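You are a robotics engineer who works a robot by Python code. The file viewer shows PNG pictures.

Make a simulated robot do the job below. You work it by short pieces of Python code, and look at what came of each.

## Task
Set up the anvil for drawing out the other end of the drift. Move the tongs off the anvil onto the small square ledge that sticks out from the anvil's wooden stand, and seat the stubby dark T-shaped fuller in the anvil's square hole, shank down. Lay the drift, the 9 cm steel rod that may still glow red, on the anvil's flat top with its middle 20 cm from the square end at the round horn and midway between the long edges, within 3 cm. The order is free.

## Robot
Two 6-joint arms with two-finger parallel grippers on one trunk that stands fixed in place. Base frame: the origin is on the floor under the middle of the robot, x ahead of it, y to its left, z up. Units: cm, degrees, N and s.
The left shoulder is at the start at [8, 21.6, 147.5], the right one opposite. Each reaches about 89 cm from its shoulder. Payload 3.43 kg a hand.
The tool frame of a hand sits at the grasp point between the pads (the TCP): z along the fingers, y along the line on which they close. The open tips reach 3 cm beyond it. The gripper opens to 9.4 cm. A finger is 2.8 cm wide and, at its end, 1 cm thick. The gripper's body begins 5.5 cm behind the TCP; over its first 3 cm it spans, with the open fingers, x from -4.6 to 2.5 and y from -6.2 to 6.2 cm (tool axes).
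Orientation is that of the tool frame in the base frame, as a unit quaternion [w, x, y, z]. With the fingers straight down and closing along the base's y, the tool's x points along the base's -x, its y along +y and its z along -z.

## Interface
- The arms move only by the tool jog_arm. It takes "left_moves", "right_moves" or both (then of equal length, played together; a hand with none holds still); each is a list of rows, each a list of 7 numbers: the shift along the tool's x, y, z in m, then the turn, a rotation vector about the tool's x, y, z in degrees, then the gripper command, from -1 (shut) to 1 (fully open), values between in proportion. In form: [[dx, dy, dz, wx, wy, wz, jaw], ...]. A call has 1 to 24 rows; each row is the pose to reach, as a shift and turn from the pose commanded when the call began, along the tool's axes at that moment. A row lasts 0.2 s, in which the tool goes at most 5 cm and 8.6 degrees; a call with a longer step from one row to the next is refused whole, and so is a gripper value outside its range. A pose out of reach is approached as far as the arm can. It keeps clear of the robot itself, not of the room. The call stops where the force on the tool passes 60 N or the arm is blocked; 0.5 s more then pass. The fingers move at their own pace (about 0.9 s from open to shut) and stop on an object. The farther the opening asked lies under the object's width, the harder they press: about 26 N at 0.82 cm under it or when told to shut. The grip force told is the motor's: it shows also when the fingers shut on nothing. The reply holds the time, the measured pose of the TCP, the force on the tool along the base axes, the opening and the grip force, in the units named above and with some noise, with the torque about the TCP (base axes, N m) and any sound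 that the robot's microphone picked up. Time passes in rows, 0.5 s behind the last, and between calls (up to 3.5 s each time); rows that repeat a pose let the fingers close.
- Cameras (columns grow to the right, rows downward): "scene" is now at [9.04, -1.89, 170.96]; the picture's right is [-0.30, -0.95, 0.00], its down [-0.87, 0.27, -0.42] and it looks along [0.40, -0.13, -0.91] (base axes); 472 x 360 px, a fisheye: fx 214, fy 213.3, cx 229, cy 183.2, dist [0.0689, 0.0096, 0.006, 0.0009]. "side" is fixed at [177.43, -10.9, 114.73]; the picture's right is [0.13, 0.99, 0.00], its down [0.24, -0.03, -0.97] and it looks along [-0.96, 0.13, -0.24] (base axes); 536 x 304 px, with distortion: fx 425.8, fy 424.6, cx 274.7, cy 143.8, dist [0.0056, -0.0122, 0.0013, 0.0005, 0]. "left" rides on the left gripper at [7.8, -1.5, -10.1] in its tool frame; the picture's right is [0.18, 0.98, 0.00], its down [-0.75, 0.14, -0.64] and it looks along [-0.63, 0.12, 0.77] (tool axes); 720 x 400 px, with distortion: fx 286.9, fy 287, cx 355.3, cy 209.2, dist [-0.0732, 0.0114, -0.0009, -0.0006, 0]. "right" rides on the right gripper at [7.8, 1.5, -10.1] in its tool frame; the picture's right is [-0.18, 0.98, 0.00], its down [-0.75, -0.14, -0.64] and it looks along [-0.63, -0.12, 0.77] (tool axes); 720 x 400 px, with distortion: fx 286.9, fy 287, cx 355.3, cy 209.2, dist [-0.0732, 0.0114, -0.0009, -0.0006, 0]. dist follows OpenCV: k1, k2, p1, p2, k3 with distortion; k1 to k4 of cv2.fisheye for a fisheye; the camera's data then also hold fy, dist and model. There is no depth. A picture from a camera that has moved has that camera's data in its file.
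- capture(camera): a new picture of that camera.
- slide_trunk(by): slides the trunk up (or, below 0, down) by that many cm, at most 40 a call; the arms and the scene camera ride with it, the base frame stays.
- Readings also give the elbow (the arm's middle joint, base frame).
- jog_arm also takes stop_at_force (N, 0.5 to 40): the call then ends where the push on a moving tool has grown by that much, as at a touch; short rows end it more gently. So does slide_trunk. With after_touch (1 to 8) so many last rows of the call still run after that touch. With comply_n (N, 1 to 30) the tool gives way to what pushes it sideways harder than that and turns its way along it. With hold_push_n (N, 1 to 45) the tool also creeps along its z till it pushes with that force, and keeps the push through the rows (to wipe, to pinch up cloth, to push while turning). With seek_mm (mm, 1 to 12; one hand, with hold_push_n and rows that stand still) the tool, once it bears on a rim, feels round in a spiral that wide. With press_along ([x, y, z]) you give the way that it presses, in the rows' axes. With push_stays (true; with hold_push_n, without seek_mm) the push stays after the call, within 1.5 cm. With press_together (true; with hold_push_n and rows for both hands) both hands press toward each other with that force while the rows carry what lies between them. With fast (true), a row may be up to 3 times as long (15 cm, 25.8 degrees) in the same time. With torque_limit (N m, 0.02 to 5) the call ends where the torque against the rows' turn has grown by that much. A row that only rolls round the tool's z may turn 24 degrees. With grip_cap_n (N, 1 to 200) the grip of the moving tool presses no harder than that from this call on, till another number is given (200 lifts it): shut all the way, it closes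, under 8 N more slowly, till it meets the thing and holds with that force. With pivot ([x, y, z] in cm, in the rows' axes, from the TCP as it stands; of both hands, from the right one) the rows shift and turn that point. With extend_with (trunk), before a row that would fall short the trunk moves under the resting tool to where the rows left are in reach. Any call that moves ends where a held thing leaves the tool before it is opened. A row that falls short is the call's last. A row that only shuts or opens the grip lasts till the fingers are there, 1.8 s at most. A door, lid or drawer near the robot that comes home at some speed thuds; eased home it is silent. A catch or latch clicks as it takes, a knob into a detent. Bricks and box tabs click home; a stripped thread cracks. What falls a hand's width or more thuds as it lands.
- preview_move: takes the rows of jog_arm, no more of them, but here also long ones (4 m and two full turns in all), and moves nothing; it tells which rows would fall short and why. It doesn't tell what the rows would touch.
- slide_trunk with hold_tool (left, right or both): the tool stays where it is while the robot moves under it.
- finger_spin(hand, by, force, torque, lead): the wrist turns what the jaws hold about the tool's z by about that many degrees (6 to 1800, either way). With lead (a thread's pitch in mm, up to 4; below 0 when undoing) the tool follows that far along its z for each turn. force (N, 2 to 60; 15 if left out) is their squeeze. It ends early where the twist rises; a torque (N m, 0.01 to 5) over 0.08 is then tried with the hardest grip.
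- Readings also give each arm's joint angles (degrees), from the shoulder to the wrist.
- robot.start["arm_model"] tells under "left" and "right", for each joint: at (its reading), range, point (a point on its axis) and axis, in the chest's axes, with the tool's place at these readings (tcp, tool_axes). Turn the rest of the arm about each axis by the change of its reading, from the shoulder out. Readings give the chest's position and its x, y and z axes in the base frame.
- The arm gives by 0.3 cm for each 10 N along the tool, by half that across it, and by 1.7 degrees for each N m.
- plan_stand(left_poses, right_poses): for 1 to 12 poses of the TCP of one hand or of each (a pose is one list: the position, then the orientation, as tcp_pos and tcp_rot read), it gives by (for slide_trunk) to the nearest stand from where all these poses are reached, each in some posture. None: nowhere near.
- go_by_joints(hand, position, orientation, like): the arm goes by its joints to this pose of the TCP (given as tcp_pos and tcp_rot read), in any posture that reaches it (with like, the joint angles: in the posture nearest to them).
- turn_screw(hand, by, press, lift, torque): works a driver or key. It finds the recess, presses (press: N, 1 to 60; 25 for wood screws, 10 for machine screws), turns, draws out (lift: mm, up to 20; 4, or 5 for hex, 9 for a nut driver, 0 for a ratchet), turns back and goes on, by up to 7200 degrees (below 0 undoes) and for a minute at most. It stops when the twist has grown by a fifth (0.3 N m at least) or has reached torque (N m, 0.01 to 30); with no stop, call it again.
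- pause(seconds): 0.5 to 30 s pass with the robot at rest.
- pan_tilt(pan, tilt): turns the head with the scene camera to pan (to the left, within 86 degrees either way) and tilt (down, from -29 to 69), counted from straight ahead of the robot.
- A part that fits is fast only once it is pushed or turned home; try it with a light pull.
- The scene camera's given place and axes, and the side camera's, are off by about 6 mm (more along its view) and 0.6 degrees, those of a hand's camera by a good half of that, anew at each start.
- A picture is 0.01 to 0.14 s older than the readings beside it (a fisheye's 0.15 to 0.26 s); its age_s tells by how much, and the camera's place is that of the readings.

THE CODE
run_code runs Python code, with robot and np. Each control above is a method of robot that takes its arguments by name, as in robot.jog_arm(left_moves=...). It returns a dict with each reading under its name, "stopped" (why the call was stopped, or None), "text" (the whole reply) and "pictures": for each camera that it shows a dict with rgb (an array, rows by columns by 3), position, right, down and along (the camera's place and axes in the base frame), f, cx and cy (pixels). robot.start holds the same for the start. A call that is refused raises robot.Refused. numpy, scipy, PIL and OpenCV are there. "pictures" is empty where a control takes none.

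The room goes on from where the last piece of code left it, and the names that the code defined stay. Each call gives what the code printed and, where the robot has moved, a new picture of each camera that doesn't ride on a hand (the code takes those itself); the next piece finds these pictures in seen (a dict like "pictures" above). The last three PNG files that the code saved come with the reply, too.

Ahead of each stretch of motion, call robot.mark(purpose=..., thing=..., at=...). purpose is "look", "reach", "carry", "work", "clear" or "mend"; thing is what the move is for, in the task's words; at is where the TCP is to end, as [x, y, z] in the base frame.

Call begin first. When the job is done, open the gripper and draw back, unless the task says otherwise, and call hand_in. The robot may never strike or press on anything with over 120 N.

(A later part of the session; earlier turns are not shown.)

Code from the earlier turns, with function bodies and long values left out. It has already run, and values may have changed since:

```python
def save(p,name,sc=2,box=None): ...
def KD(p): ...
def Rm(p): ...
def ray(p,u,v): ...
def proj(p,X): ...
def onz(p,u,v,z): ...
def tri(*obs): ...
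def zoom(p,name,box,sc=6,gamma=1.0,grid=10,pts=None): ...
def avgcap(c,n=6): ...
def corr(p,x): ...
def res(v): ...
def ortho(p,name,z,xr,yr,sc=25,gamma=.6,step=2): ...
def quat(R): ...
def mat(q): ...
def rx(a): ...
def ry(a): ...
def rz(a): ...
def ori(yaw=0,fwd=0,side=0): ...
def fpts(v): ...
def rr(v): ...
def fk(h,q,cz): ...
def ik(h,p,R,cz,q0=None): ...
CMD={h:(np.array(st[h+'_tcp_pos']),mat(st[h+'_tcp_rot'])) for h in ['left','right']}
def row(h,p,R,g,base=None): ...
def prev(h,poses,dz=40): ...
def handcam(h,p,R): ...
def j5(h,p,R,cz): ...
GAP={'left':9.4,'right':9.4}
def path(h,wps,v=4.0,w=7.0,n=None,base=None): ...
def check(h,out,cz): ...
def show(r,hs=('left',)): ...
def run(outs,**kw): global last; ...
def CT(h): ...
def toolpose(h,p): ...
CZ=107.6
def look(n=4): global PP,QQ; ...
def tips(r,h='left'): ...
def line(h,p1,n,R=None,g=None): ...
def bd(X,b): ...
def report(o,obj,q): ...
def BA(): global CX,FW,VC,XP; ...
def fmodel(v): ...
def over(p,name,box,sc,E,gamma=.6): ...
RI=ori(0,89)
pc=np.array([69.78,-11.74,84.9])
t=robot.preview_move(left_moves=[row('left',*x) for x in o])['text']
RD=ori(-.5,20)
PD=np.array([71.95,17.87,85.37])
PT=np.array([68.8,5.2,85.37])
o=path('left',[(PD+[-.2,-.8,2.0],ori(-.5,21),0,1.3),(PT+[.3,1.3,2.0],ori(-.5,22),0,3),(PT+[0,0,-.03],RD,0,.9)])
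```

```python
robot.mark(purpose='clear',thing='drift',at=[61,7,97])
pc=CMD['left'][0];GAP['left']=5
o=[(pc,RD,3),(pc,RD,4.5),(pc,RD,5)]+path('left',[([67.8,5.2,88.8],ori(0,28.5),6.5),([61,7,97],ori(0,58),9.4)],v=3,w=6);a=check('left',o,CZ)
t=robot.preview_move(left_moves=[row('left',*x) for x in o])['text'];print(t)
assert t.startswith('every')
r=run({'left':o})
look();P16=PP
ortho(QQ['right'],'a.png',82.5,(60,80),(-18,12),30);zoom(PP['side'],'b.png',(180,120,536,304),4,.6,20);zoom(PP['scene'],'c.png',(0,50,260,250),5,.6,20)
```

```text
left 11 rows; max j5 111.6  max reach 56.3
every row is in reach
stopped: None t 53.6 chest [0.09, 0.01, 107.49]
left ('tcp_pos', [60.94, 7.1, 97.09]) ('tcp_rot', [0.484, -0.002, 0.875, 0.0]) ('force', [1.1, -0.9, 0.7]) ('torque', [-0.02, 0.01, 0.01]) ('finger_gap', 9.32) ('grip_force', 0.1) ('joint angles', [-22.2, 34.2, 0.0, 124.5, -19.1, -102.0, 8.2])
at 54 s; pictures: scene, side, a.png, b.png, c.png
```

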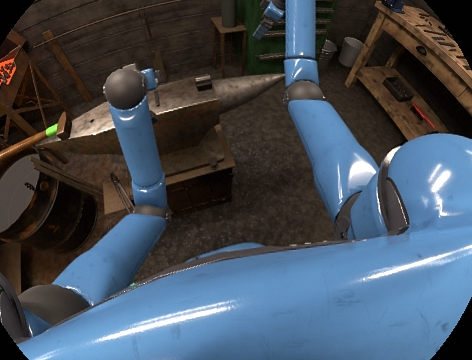

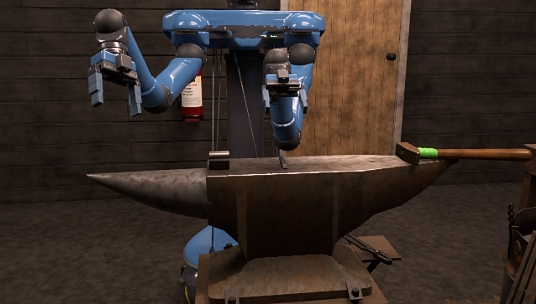

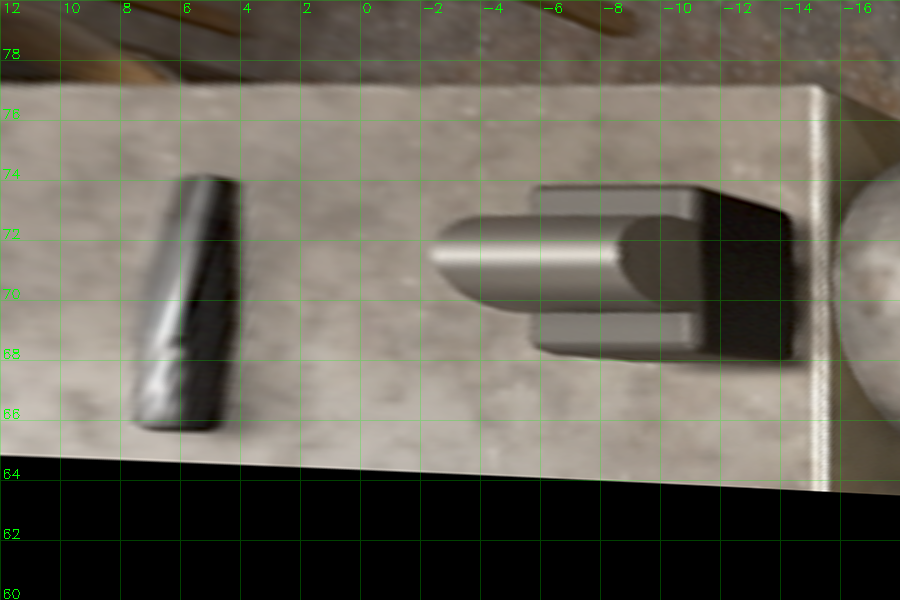

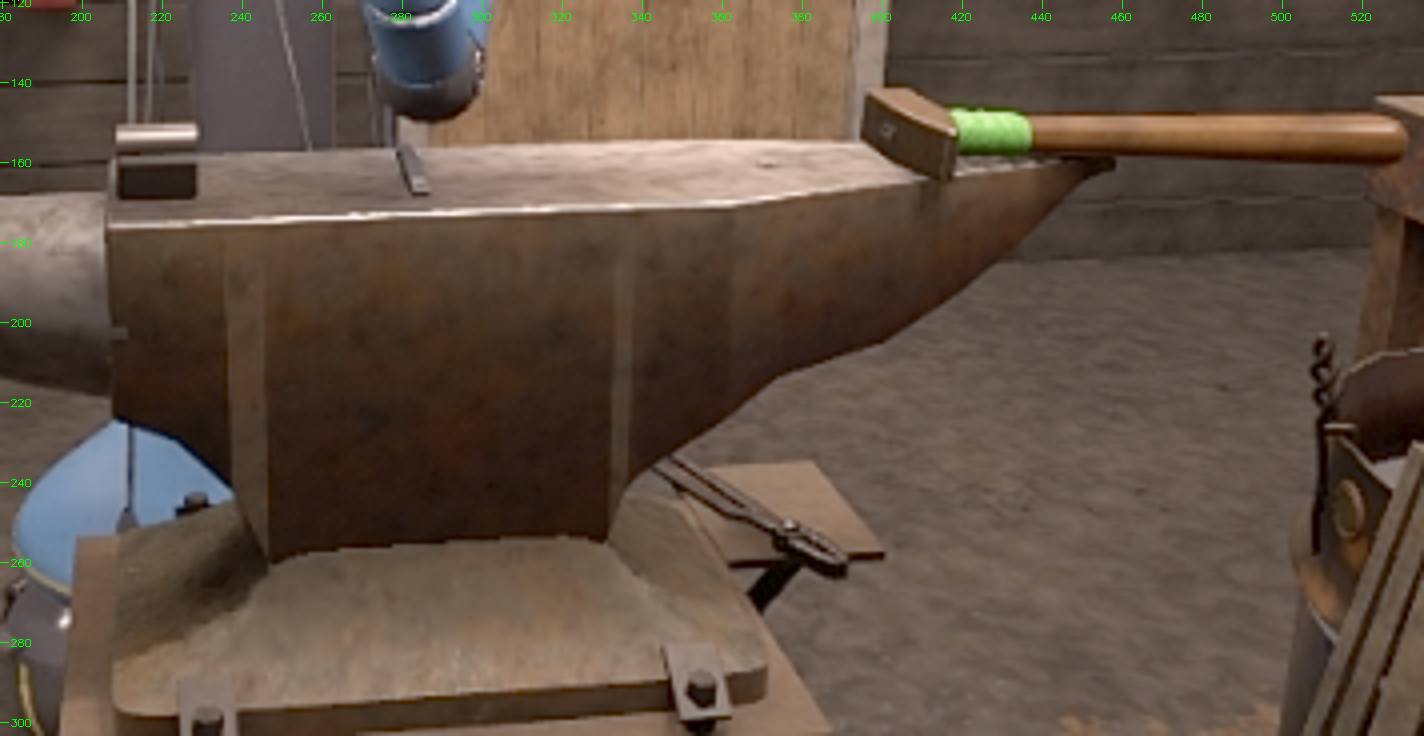

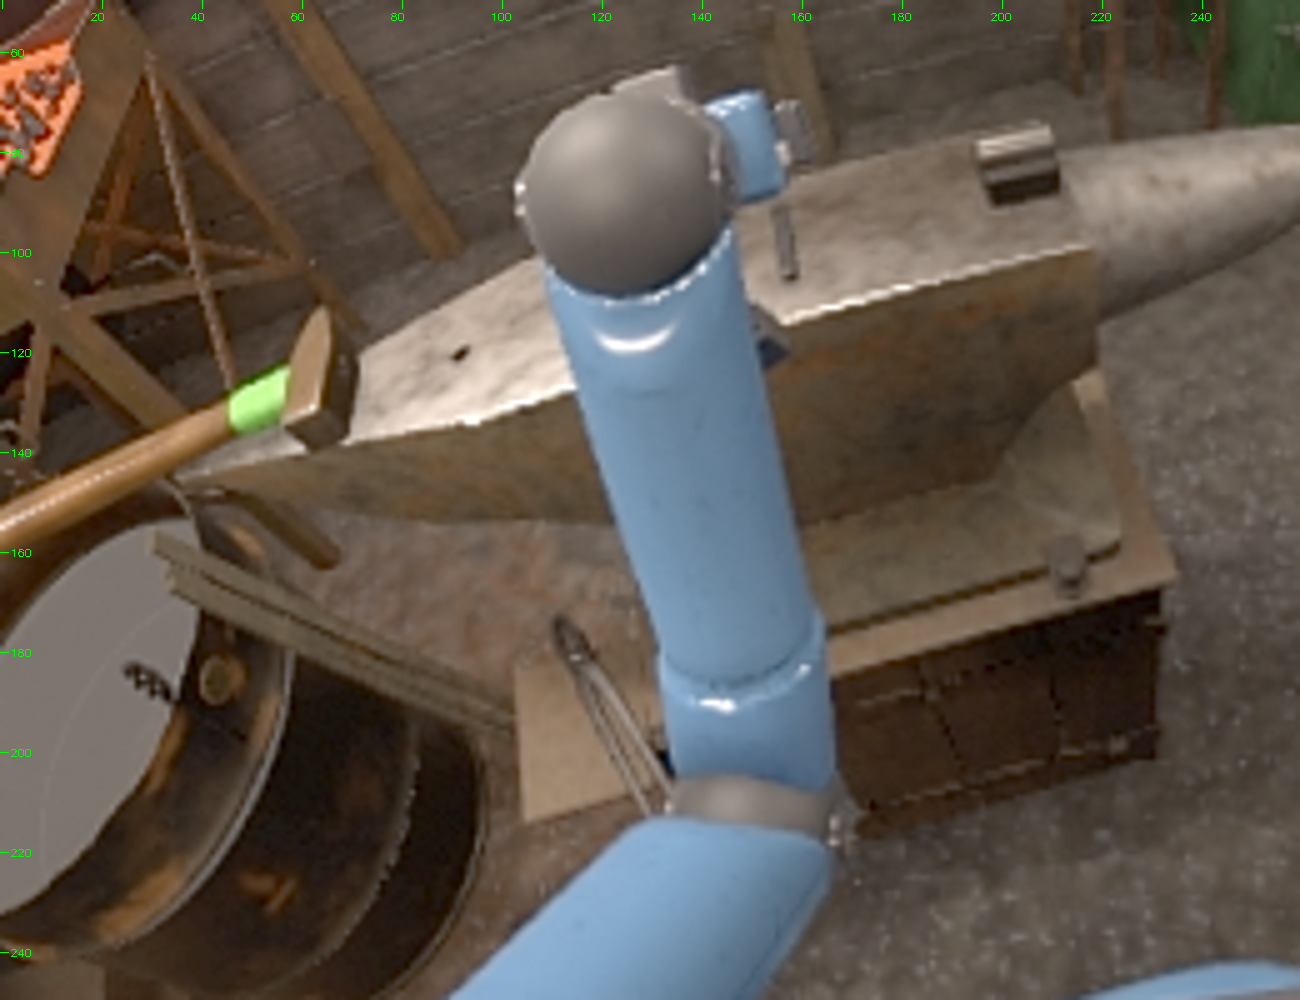

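Request:
hand_in()

```text
Handed in.
```

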